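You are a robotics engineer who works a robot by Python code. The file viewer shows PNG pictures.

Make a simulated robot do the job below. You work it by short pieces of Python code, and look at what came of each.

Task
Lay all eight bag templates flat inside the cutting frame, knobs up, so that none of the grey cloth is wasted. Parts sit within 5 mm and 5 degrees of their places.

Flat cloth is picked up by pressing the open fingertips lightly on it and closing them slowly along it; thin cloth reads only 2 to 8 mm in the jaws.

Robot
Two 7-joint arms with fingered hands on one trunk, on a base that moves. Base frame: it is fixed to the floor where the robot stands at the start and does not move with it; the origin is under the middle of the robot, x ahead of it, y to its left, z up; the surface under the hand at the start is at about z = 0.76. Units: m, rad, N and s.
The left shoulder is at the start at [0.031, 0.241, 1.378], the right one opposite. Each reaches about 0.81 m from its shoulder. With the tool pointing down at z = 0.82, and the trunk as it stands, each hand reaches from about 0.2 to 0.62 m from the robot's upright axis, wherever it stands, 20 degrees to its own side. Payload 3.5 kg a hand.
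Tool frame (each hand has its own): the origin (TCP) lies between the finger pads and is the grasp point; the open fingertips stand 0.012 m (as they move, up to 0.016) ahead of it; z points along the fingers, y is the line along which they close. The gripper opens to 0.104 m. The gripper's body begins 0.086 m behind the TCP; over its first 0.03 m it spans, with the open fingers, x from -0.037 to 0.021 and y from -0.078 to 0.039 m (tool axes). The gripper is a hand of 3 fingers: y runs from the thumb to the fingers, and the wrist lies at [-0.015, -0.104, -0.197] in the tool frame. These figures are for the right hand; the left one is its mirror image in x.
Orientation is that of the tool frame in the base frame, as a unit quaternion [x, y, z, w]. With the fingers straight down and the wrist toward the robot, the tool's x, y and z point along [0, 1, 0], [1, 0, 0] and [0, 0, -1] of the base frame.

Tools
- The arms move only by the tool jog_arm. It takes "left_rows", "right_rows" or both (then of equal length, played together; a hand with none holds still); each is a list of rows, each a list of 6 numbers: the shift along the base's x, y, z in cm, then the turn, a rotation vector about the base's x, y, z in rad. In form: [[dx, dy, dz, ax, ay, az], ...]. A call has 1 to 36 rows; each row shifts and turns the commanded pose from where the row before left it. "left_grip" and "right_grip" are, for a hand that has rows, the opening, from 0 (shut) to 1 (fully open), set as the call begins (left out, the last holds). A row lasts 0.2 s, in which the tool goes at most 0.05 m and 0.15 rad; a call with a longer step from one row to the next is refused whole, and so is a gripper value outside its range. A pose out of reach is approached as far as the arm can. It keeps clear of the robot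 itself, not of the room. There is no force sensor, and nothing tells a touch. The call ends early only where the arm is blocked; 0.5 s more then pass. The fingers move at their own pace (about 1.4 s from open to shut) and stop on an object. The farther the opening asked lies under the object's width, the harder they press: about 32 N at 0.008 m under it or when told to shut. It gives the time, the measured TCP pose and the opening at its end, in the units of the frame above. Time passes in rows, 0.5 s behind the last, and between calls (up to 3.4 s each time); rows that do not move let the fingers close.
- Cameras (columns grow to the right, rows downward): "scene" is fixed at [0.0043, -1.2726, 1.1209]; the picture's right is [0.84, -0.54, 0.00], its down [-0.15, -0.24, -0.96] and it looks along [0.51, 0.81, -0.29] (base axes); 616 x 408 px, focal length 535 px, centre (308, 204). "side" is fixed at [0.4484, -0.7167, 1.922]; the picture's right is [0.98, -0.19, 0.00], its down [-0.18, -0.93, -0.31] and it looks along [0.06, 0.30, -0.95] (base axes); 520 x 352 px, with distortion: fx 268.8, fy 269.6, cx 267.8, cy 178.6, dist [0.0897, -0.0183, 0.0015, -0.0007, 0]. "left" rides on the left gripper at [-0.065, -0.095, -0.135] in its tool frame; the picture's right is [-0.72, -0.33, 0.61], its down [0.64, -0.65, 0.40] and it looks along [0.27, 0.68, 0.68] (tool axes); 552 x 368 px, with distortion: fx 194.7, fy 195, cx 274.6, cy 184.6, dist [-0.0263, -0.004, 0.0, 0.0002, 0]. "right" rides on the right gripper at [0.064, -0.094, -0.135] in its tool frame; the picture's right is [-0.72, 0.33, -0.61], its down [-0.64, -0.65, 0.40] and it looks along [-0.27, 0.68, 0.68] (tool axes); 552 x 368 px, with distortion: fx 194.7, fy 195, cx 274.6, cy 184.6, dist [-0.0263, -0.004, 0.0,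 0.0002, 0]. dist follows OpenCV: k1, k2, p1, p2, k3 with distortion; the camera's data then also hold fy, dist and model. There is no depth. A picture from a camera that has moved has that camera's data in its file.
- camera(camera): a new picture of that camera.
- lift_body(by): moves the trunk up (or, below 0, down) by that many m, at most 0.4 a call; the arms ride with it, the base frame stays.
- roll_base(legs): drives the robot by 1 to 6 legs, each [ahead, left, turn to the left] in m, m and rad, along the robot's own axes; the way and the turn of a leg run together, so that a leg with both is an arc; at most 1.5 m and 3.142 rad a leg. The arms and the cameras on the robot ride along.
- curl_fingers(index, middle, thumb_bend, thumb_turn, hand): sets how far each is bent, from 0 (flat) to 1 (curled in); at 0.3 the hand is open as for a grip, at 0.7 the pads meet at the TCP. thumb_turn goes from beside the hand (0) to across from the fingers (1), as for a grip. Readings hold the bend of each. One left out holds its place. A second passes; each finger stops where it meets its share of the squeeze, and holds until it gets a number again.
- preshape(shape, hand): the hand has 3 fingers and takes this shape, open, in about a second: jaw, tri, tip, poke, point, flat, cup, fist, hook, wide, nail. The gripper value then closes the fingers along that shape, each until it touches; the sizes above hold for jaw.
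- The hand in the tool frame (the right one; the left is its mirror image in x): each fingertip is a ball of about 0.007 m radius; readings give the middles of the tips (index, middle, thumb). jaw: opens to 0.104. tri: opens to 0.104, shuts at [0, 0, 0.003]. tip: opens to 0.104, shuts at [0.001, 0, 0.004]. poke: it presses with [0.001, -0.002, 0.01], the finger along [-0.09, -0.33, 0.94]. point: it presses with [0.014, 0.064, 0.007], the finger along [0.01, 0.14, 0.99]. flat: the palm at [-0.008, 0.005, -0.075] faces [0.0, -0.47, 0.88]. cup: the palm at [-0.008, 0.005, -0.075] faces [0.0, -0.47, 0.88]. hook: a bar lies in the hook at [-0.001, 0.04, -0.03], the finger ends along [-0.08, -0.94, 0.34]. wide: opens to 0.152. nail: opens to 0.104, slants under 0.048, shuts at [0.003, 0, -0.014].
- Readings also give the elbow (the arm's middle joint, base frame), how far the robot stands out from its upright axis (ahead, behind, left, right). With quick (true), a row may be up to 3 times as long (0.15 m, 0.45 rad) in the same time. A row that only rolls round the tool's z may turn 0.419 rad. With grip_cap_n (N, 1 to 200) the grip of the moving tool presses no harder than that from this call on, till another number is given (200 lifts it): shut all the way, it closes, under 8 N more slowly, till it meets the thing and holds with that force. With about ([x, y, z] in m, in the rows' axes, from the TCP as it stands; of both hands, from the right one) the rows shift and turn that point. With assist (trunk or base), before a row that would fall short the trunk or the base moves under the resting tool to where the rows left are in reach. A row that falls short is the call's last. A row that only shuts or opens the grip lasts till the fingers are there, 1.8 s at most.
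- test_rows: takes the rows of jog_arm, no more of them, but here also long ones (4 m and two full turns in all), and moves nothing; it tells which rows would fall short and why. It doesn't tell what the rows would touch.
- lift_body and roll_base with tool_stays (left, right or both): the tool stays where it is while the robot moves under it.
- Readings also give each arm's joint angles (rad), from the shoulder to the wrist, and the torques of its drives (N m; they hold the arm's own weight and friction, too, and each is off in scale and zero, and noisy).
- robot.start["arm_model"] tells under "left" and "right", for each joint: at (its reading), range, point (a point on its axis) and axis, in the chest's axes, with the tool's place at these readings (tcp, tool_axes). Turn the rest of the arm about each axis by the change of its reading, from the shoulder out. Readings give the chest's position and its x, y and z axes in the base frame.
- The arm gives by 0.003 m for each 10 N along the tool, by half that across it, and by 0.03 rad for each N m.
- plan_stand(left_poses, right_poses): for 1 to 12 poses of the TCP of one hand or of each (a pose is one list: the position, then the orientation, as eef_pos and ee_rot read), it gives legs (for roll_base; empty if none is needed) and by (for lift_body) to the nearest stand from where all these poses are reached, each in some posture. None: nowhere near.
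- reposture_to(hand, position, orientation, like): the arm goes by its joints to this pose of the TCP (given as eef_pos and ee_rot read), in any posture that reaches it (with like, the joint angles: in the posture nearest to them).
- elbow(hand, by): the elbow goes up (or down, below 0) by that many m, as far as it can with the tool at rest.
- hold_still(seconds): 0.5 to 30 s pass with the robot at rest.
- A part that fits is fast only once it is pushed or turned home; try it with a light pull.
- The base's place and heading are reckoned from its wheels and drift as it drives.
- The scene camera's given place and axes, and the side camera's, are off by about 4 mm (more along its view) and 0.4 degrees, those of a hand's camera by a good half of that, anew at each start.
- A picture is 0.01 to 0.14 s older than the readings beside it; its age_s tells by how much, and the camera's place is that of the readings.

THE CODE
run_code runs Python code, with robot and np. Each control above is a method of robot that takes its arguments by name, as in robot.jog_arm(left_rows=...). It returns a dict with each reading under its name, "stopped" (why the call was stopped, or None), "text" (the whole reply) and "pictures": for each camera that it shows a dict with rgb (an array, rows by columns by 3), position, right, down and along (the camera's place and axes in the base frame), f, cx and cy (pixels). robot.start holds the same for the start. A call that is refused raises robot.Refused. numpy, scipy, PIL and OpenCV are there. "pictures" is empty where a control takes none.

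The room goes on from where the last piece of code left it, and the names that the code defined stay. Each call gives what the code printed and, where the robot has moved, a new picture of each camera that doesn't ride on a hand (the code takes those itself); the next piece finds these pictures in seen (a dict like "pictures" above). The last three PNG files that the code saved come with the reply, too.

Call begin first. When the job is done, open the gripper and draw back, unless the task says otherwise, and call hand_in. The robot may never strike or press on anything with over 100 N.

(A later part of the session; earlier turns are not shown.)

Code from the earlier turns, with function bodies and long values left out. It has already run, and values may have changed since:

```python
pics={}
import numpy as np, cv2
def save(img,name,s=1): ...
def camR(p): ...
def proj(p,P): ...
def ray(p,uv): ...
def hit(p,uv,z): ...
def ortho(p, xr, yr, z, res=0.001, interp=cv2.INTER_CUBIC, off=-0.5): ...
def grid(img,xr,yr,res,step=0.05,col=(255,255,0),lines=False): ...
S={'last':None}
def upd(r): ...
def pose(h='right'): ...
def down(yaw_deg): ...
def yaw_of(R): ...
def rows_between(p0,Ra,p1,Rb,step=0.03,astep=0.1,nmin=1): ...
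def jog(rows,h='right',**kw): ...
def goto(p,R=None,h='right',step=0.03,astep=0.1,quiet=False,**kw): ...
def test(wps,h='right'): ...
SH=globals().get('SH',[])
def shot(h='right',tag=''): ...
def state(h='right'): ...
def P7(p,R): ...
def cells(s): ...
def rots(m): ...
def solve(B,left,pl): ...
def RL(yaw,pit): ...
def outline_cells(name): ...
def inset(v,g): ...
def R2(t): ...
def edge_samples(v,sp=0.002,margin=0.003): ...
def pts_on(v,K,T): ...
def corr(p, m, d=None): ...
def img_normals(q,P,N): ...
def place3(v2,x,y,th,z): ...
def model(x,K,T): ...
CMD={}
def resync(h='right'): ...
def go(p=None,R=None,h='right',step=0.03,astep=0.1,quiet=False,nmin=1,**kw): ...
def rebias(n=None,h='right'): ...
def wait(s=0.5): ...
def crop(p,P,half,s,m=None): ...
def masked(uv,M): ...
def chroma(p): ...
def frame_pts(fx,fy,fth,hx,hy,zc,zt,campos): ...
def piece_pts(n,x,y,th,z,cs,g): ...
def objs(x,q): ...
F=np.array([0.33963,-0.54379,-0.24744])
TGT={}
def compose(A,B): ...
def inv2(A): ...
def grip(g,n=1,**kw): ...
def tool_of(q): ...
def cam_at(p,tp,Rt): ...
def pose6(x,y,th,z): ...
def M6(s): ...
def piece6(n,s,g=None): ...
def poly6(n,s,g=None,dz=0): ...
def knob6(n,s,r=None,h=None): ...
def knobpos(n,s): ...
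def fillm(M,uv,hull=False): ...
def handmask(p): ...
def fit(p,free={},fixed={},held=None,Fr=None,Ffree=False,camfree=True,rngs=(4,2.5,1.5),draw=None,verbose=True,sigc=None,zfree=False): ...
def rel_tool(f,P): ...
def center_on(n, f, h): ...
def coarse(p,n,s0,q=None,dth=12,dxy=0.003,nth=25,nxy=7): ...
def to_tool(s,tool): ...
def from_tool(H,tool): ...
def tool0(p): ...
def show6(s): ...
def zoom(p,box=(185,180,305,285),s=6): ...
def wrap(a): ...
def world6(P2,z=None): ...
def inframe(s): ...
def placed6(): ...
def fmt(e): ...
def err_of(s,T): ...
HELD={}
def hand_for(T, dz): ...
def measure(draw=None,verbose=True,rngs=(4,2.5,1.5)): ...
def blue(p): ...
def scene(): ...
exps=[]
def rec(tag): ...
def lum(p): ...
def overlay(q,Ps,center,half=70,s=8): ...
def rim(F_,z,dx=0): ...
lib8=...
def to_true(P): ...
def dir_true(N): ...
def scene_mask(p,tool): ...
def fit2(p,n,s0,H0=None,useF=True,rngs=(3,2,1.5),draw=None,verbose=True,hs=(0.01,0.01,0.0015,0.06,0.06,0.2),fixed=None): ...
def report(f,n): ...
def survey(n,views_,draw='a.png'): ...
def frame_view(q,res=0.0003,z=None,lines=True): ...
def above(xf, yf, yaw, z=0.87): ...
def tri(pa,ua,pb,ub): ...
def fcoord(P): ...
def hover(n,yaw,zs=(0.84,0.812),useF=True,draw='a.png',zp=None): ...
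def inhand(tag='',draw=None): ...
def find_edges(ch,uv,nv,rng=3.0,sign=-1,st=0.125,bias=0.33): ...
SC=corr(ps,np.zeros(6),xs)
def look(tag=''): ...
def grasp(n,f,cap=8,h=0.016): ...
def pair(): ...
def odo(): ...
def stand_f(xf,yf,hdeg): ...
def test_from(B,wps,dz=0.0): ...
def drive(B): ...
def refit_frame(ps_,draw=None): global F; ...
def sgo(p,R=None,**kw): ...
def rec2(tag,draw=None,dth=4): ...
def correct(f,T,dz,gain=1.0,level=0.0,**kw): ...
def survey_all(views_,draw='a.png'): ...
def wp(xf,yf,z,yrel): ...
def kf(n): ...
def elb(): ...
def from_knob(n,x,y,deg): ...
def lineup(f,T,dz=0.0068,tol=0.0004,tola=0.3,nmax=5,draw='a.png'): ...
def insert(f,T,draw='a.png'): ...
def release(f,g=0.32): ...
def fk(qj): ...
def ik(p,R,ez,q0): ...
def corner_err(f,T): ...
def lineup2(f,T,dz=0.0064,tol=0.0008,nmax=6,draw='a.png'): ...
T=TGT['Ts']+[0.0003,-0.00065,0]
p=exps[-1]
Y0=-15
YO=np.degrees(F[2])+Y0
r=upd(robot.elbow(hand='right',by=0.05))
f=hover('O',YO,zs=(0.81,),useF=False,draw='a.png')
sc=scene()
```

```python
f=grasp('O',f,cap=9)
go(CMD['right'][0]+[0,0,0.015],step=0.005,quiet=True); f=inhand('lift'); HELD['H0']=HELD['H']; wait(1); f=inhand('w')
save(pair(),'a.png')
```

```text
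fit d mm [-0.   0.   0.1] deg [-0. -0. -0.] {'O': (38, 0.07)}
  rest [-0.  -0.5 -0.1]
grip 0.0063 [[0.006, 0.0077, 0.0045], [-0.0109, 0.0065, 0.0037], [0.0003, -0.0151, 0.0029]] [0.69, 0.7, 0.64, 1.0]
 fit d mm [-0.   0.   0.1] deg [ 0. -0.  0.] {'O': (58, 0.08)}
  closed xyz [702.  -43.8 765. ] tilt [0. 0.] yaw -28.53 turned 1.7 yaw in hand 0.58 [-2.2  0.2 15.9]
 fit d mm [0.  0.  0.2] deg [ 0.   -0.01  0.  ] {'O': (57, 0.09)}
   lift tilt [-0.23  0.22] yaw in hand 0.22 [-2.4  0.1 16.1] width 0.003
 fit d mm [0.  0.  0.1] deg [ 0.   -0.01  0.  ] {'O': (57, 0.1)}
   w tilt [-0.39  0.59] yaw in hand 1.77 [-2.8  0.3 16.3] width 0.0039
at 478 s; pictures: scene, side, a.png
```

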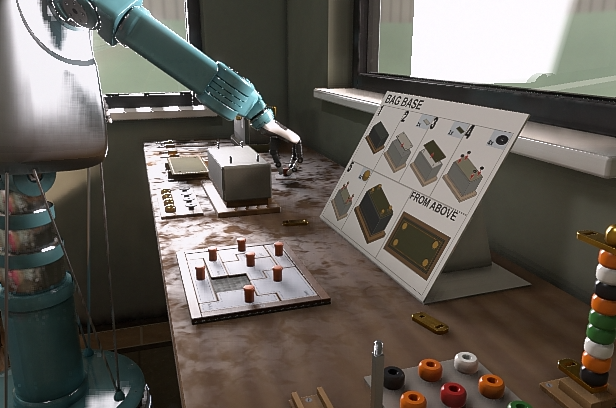

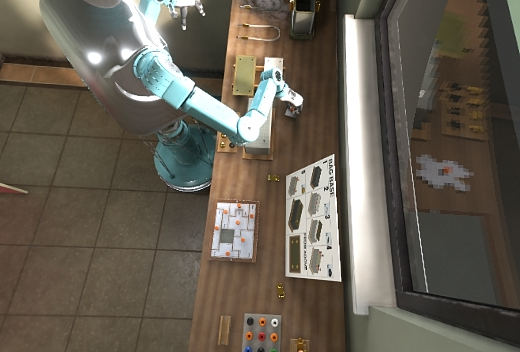

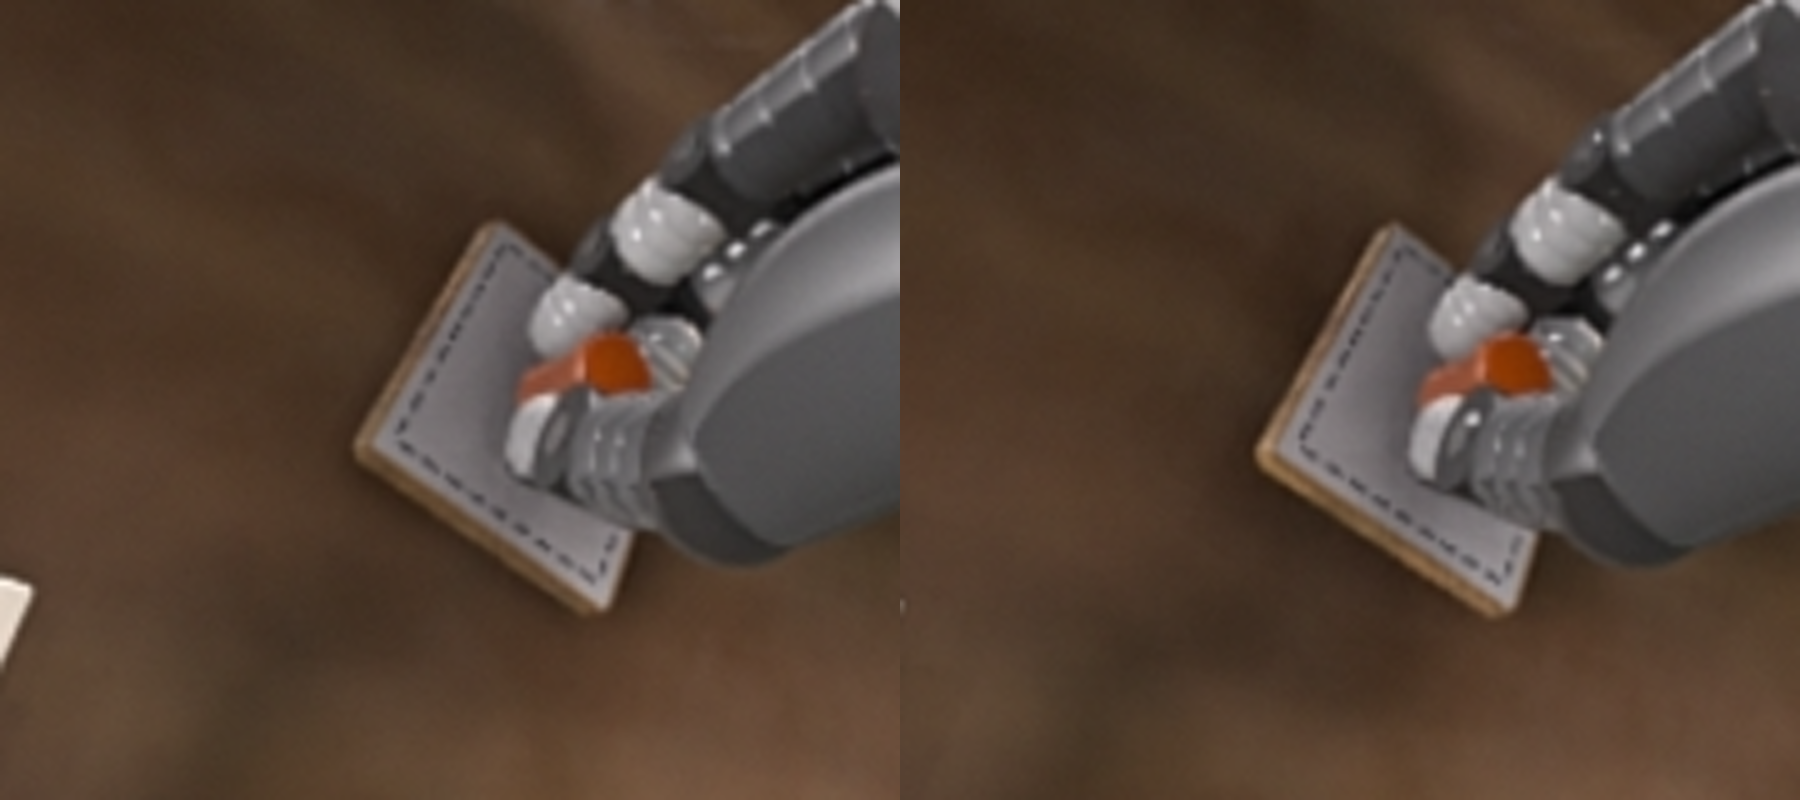

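```python
lib8=lib8.replace("for rng in (5,3.5,2.5,1.5,1.25):","for rng in (2.5,2,1.5,1.25):"); exec(lib8)
def rec2(tag,draw=None,dth=4):
    n=HELD['n']; p=look(tag); p['sc']=scene(); exps.append(p)
    s=coarse(p,n,from_tool(HELD['H0'],tool0(p)),dth=dth,nth=int(2*dth+1),dxy=0.0015,nxy=3)
    f=fit2(p,n,s,verbose=False,draw=draw)
    if abs(rel_tool(f,knobpos(n,f['O'][n]))[2]-HELD['H0'][0][2])>0.0016:
        print('  scene fit doubtful, hand camera only'); im=f['im']; f=fit(p,fixed=placed6(),held=(n,s),Fr=F,rngs=(2.5,2,1.5),verbose=False); f['im']=im
    print(tag,'cmd z %.4f tool z %.4f'%(CMD['right'][0][2],f['tool'][0][2]),end=''); report(f,n); HELD['f']=f
    HELD['H0']=to_tool(f['O'][n],f['tool']); return f
HELD['H0']=HELD['H']
T=TGT['O']+[-0.0002,-0.0006,0]
tp,R=hand_for(T,0.04); print(tp,yaw_of(R))
wps=[wp(0.235,0.571,0.93,Y0),wp(0.21,0.38,0.93,0),wp(0.10,0.15,0.92,0),wp(0.0,0.0,0.86,0),(tp,R),(tp-[0,0,0.042],R)]
t=test(wps); print(t); assert t.startswith('every')
for w in wps[:-1]: sgo(*w,step=0.02,astep=0.07,quiet=True); print(elb(),S['last']['right_grip_width'],S['last']['right_joint angles'])
f=rec2('O 40',dth=14,draw='b.png')
correct(f,T,0.012,step=0.008,level=0.6); f=rec2('O 12',draw='a.png')
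```

```text
[ 0.30882132 -0.55993912  0.82596119] -15.543197027934978
every row is in reach
right fingertips at the last pose, as now bent (base frame): [[0.318, -0.554, 0.78], [0.313, -0.57, 0.78], [0.296, -0.555, 0.781]]
[0.058 0.315 1.07 ] 0.0039 [0.862, 0.904, -0.735, 1.873, 0.473, -1.827, 1.501]
[-0.016  0.165  1.287] 0.0048 [0.436, 1.902, -0.85, 2.196, 0.723, -0.852, 1.667]
[-0.175  0.124  1.34 ] 0.004 [0.946, 2.407, -1.852, 2.112, 0.105, -0.136, 1.833]
[-0.26   0.098  1.256] 0.004 [1.41, 2.562, -2.267, 1.599, -0.136, 0.332, 1.649]
[-0.266  0.098  1.226] 0.004 [1.522, 2.562, -2.384, 1.445, -0.031, 0.396, 1.491]
O 40 cmd z 0.8260 tool z 0.8266  O err (-1.40, -1.77 mm, -1.94 deg) seat 41.1 tilt(frame axes) [-1.98  1.23] yaw in hand -0.12 knob in tool [-3.2 -0.2 15.8]
O 12 cmd z 0.7969 tool z 0.7980  O err (-1.16, -1.23 mm, 0.09 deg) seat 12.7 tilt(frame axes) [-0.3   0.63] yaw in hand 0.15 knob in tool [-3.1 -0.5 15.5]
at 491 s; pictures: scene, side, b.png, a.png
```

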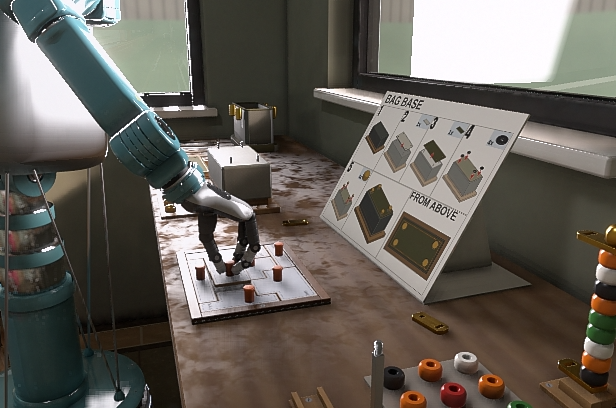

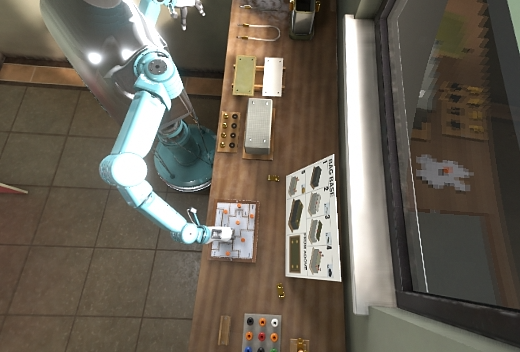

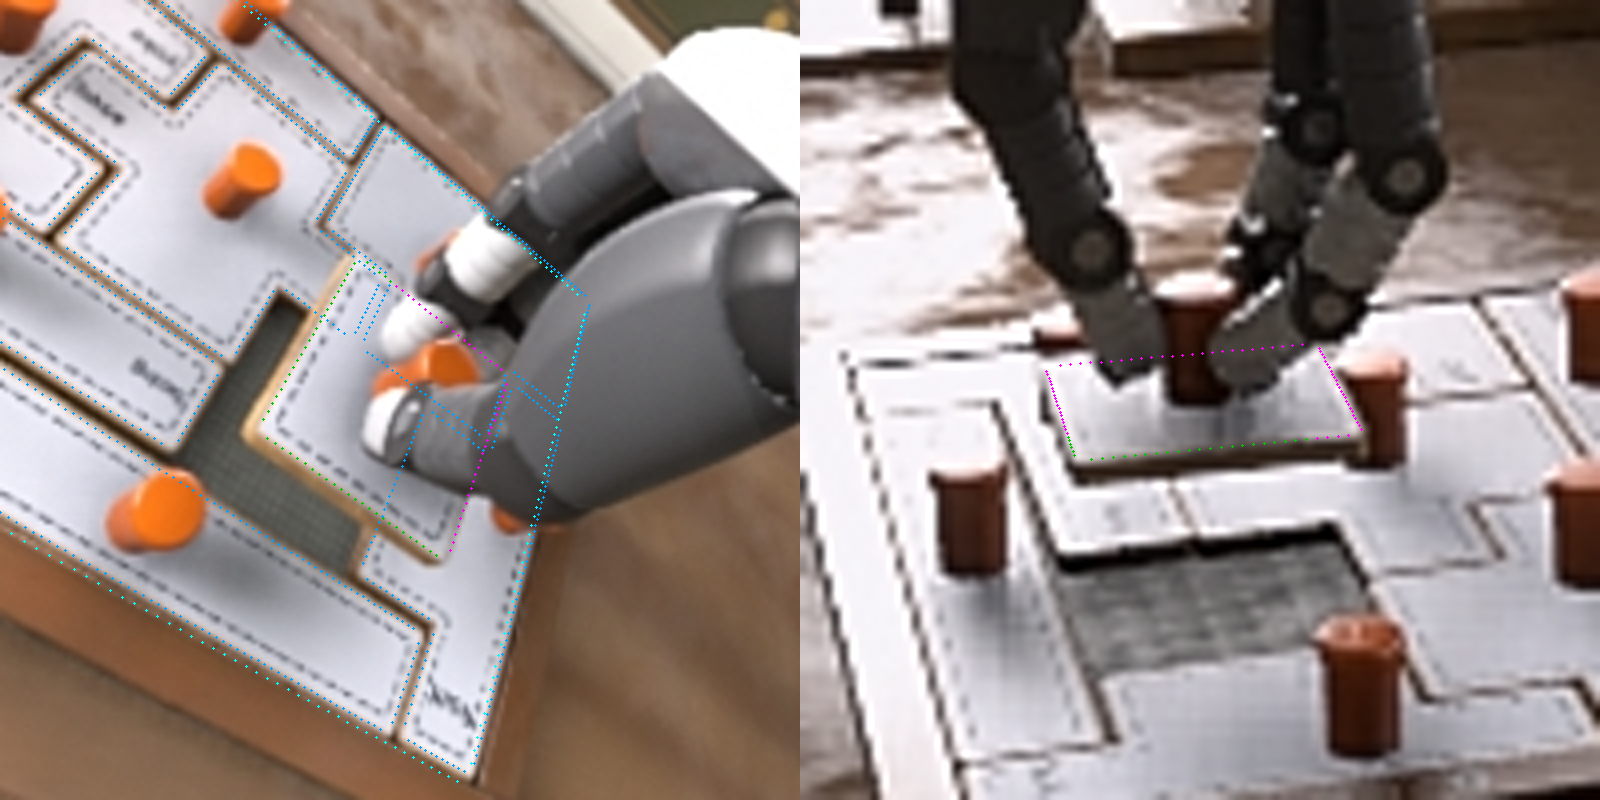

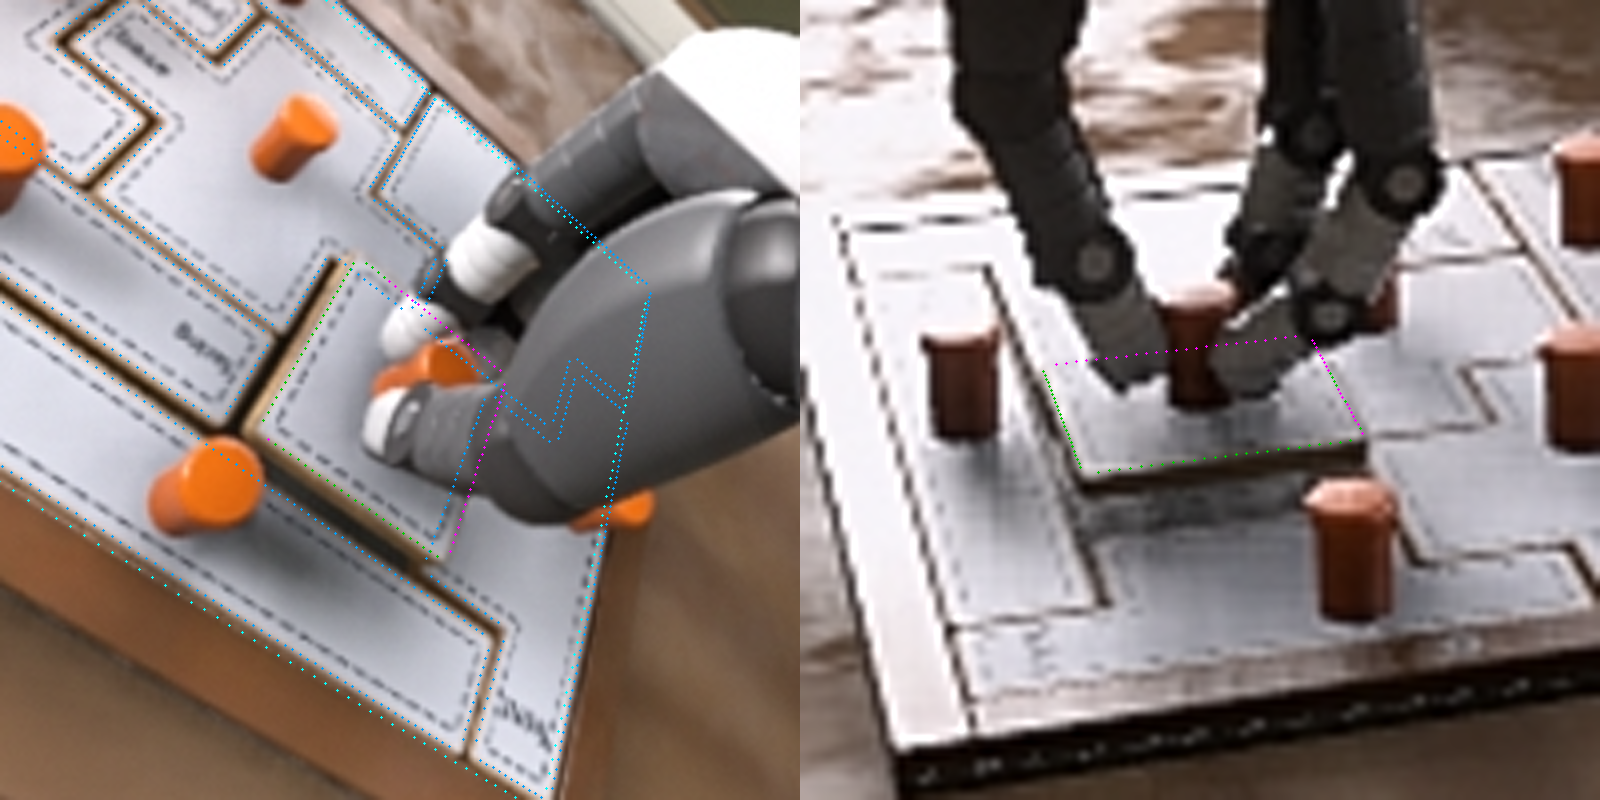

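```python
print(test([(CMD['right'][0]-[0,0,0.015],CMD['right'][1])]).split('\n')[0])
f,ok=lineup2(f,T,tol=0.0007,draw='a.png'); print(ok)
if ok: f=insert(f,T,draw='a.png')
```

```text
every row is in reach
O line cmd z 0.7906 tool z 0.7912  O err (0.33, -0.21 mm, -0.06 deg) seat 5.9 tilt(frame axes) [0.16 0.95] yaw in hand -0.00 knob in tool [-3.  -0.6 15.4]
   corner 0.56 mm
True
O 2.5 cmd z 0.7871 tool z 0.7875  O err (-0.39, -0.59 mm, -0.29 deg) seat 2.3 tilt(frame axes) [-0.06  0.66] yaw in hand -0.26 knob in tool [-3.  -0.6 15.4]
O 0 cmd z 0.7844 tool z 0.7849  O err (-0.32, -0.46 mm, -0.76 deg) seat 0.1 tilt(frame axes) [-1.59 -0.67] yaw in hand -0.72 knob in tool [-2.8 -0.5 15.1]
at 494 s; pictures: scene, side, a.png
```

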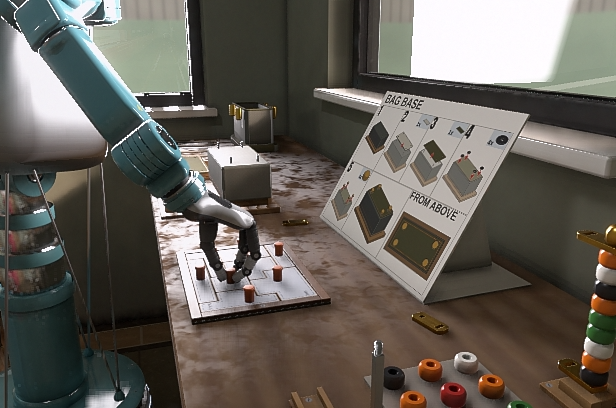

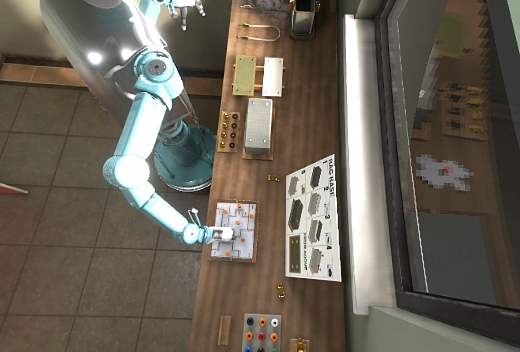

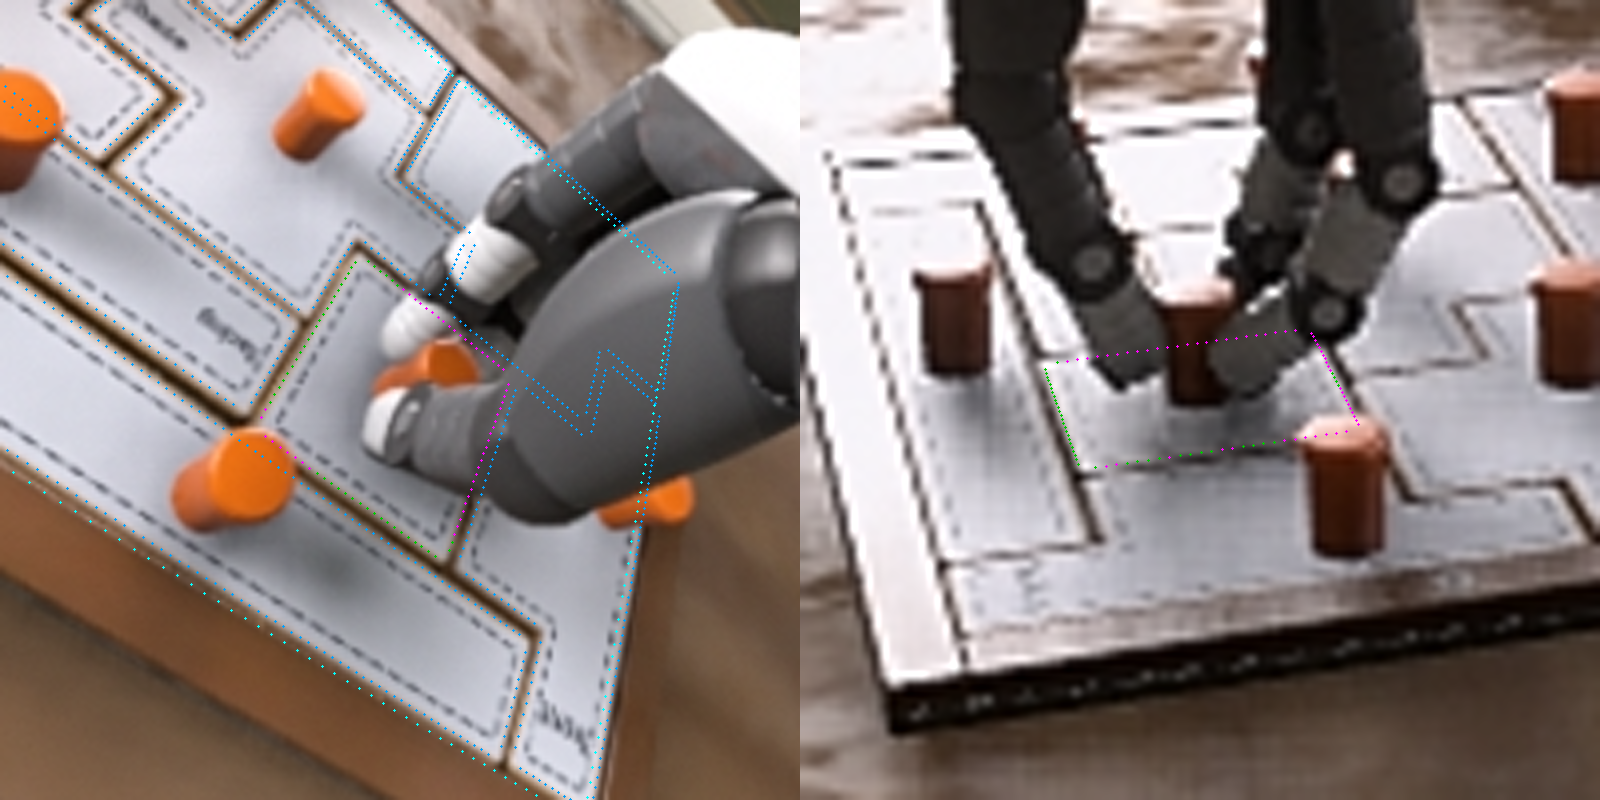

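```python
release(f,g=0.3)
vs=[v for v in (above(-0.06,0.02,-15,0.91),above(-0.04,0.04,-45,0.91),above(-0.03,-0.02,-30,0.88)) if test([(v[0],down(v[1]))]).startswith('every')]
print(len(vs)); survey_all(vs,draw='a.png')
```

```text
grip 0.0272 [[0.0059, 0.0234, 0.0057], [-0.0117, 0.0218, 0.0039], [0.0002, -0.0245, 0.0031]] [0.57, 0.58, 0.59, 1.0]
3
 fit d mm [0. 0. 0.] deg [0. 0. 0.] {'I4': (117, 0.06), 'I6': (184, 0.31), 'cross': (160, 0.13), 'U': (134, 0.14), 'Tb': (145, 0.14), 'L': (132, 0.19), 'Ts': (118, 0.09), 'O': (100, 0.2)}
    {'I4': '(0.55, 0.66 mm, 0.23 deg)', 'I6': '(-0.51, -0.02 mm, -0.25 deg)', 'cross': '(0.28, -0.56 mm, 0.05 deg)', 'U': '(-0.20, 0.11 mm, 0.43 deg)', 'Tb': '(0.34, -0.73 mm, 0.47 deg)', 'L': '(0.57, -0.10 mm, 0.68 deg)', 'Ts': '(-0.09, -0.67 mm, -0.43 deg)', 'O': '(-0.51, -0.33 mm, -0.34 deg)'}
 fit d mm [0. 0. 0.] deg [0. 0. 0.] {'I4': (117, 0.1), 'I6': (177, 0.17), 'cross': (160, 0.18), 'U': (134, 0.12), 'Tb': (172, 0.12), 'L': (128, 0.14), 'Ts': (133, 0.2), 'O': (100, 0.17)}
    {'I4': '(0.55, 0.66 mm, 0.13 deg)', 'I6': '(-0.57, -0.06 mm, -0.20 deg)', 'cross': '(0.42, -0.64 mm, 0.03 deg)', 'U': '(-0.09, 0.09 mm, 0.76 deg)', 'Tb': '(0.54, -0.56 mm, 0.60 deg)', 'L': '(0.42, -0.13 mm, 0.52 deg)', 'Ts': '(-0.28, -0.54 mm, -0.57 deg)', 'O': '(-0.46, -0.22 mm, -0.10 deg)'}
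 fit d mm [0. 0. 0.] deg [0. 0. 0.] {'I4': (114, 0.15), 'I6': (60, 0.12), 'cross': (146, 0.15), 'U': (58, 0.09), 'Tb': (172, 0.15), 'L': (51, 0.21), 'Ts': (115, 0.11), 'O': (97, 0.31), 'F': (2, 0.98)}
    {'I4': '(0.45, 0.54 mm, 0.08 deg)', 'I6': '(-0.86, -0.42 mm, -0.12 deg)', 'cross': '(0.48, -0.81 mm, 0.07 deg)', 'U': '(-0.13, 0.23 mm, 0.32 deg)', 'Tb': '(0.40, -0.44 mm, 0.60 deg)', 'L': '(0.54, -0.28 mm, 0.91 deg)', 'Ts': '(0.16, -0.47 mm, -0.29 deg)', 'O': '(-0.12, -0.40 mm, -0.15 deg)'}
{'I4': '(0.52, 0.62 mm, 0.15 deg)', 'I6': '(-0.64, -0.16 mm, -0.19 deg)', 'cross': '(0.39, -0.67 mm, 0.05 deg)', 'U': '(-0.14, 0.14 mm, 0.50 deg)', 'Tb': '(0.43, -0.58 mm, 0.55 deg)', 'L': '(0.51, -0.17 mm, 0.70 deg)', 'Ts': '(-0.07, -0.56 mm, -0.43 deg)', 'O': '(-0.36, -0.32 mm, -0.20 deg)'}
at 504 s; pictures: scene, side
```

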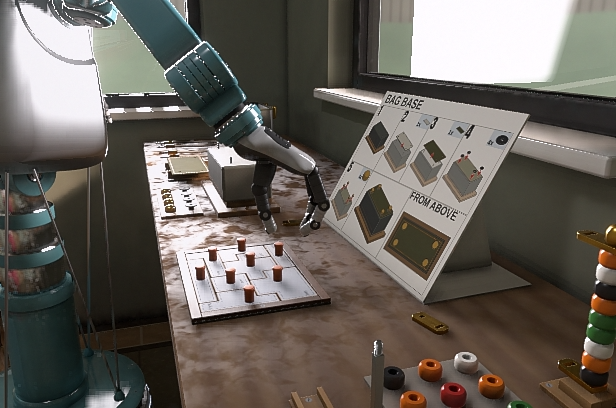

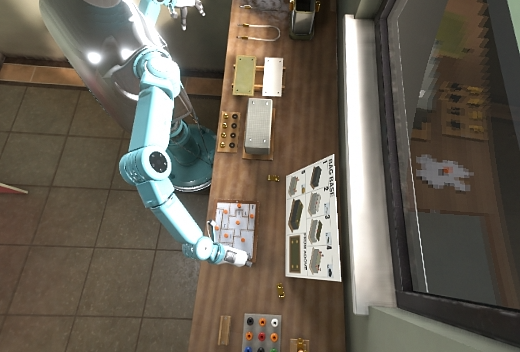

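```python
top=[p for p in SH if p['tag']=='survey'][-2]
r=upd(robot.lift_body(by=0.17)); wait(0.5); resync(); grip(1.0); wait(2)
state(); print(S['last']['left_eef_pos'])
g=fit(top,fixed=placed6(),Fr=F,rngs=(3,2),verbose=False,sigc=np.r_[0.0015,0.0015,0.0007,0.002,0.002,0.004])
sc=scene(); sd_=dict(robot.camera(camera='side')['pictures']['side'])
save(frame_view(g['q'],lines=False),'final_top.png')
save(crop(dict(SC,rgb=sc['rgb']),[0.34,-0.55,0.77],90,7)[300:1000],'final_scene.png')
xr=(0.12,0.92); yr=(-1.05,0.45)
save(np.vstack([ortho(pics['side'],xr,yr,0.765,0.0012),ortho(sd_,xr,yr,0.765,0.0012)]),'final_compare.png')
```

```text
grip 0.0961 [[0.0066, 0.0582, 0.0032], [-0.0104, 0.0589, 0.0035], [-0.0004, -0.0589, 0.0021]] [0.31, 0.3, 0.34, 0.97]
right_eef_pos [0.3556, -0.6583, 1.0499]
right_ee_rot [0.867, 0.499, 0.0, 0.0]
right_grip_width 0.0961
right_fingertips [[0.0066, 0.0582, 0.0032], [-0.0104, 0.0589, 0.0035], [-0.0004, -0.0589, 0.0021]]
right_joint angles [1.117, 2.201, -2.367, 1.199, 0.548, 0.414, 1.557]
right_elbow [0.1898, -0.4256, 1.4357]
robot x, y, heading [0.0779, 0.0773, 0.458]
chest position [0.0868, 0.0791, 1.3789]
trunk travel left (down, up) [-0.473, 0.281]
stands out [0.455, 0.24, 0.294, 0.855]
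time 514.3
[0.3165, 0.4506, 1.0641]
at 516 s; pictures: scene, side, final_top.png, final_scene.png, final_compare.png
```

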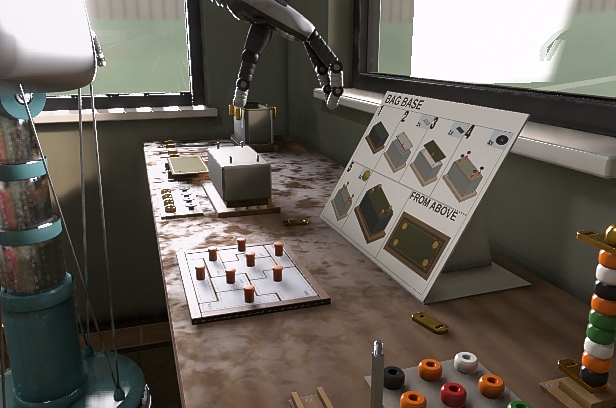

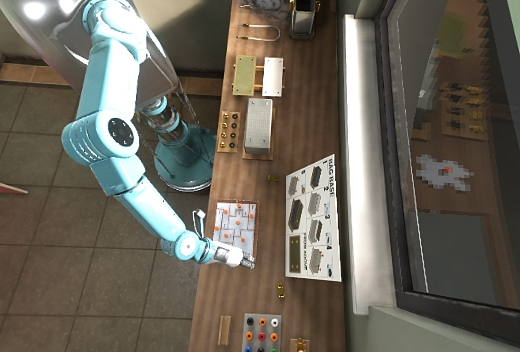

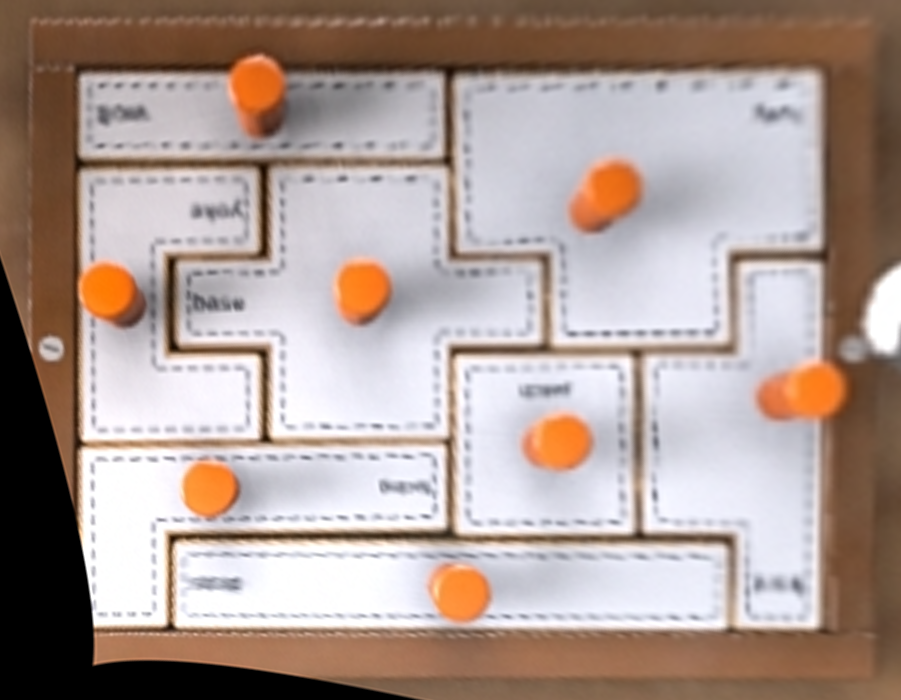

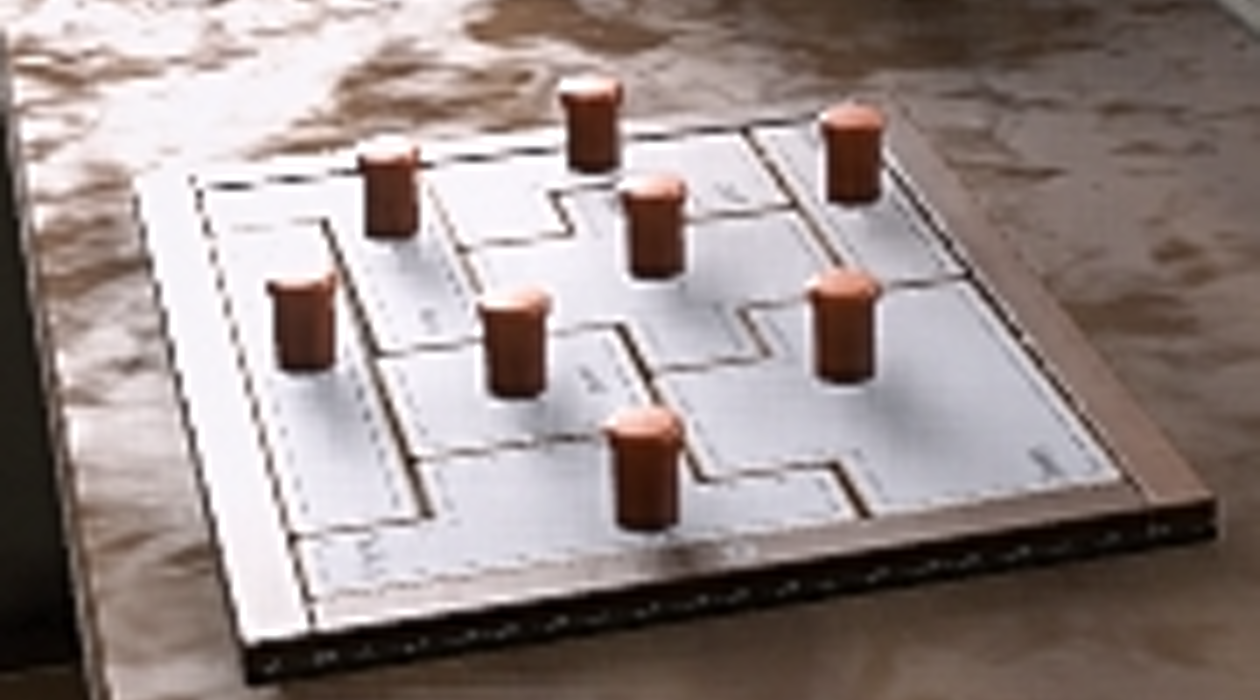

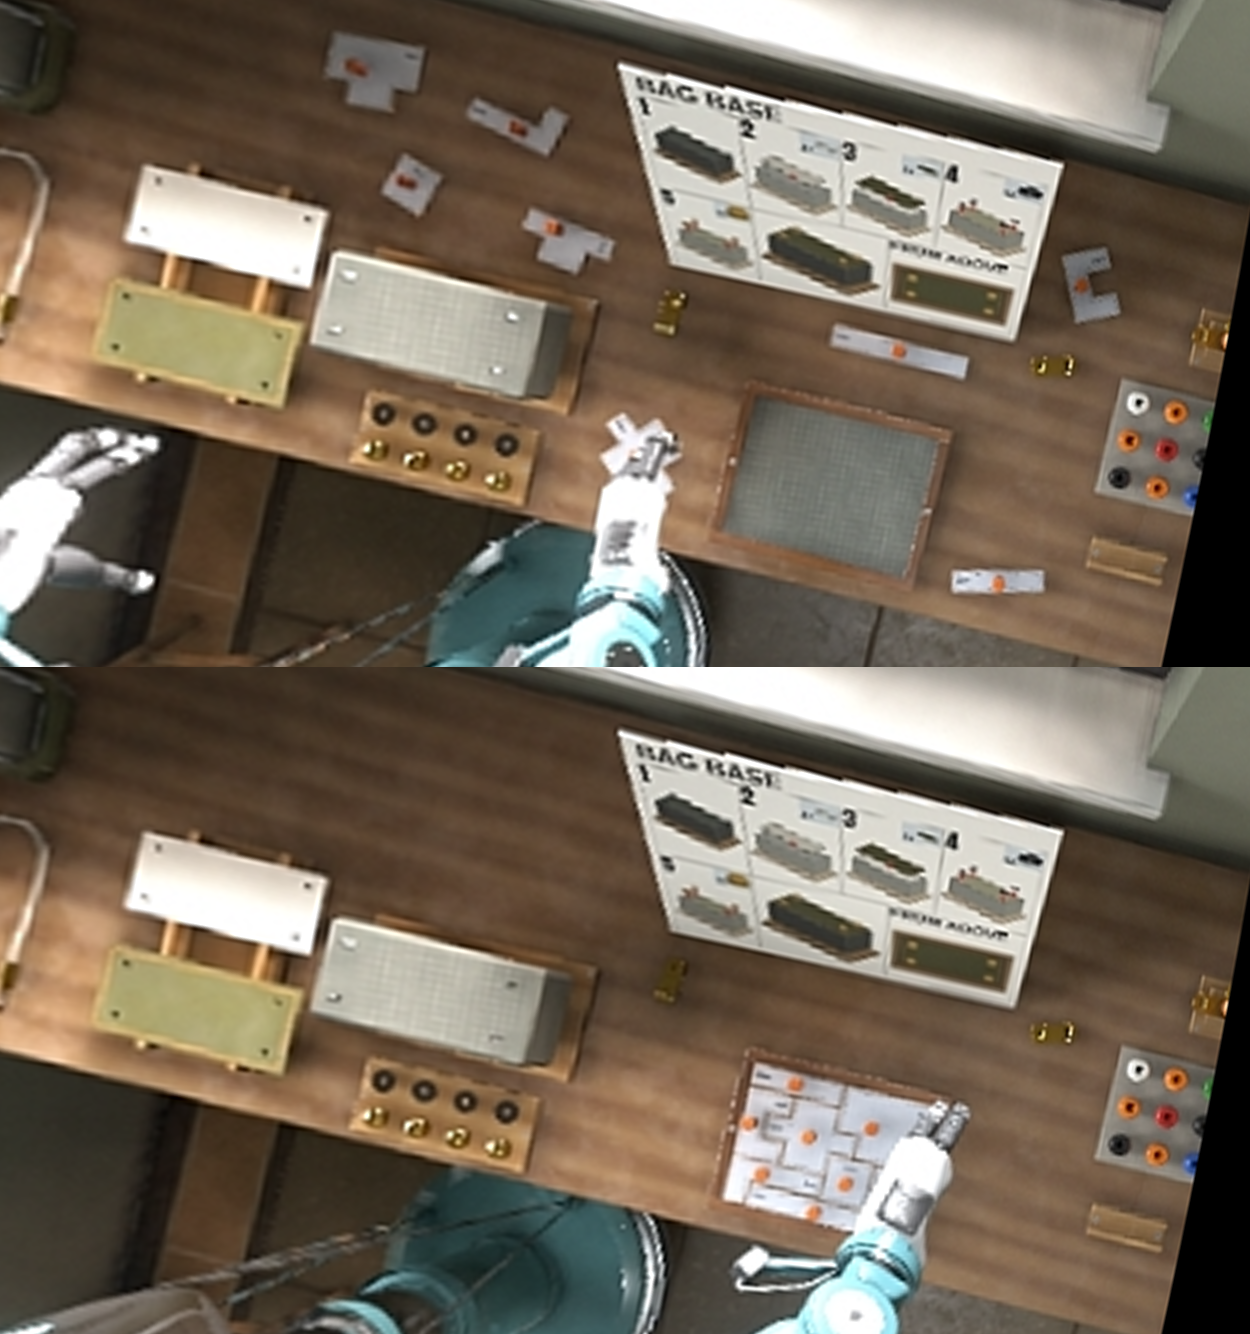

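Request:
hand_in()

```text
Handed in.
```

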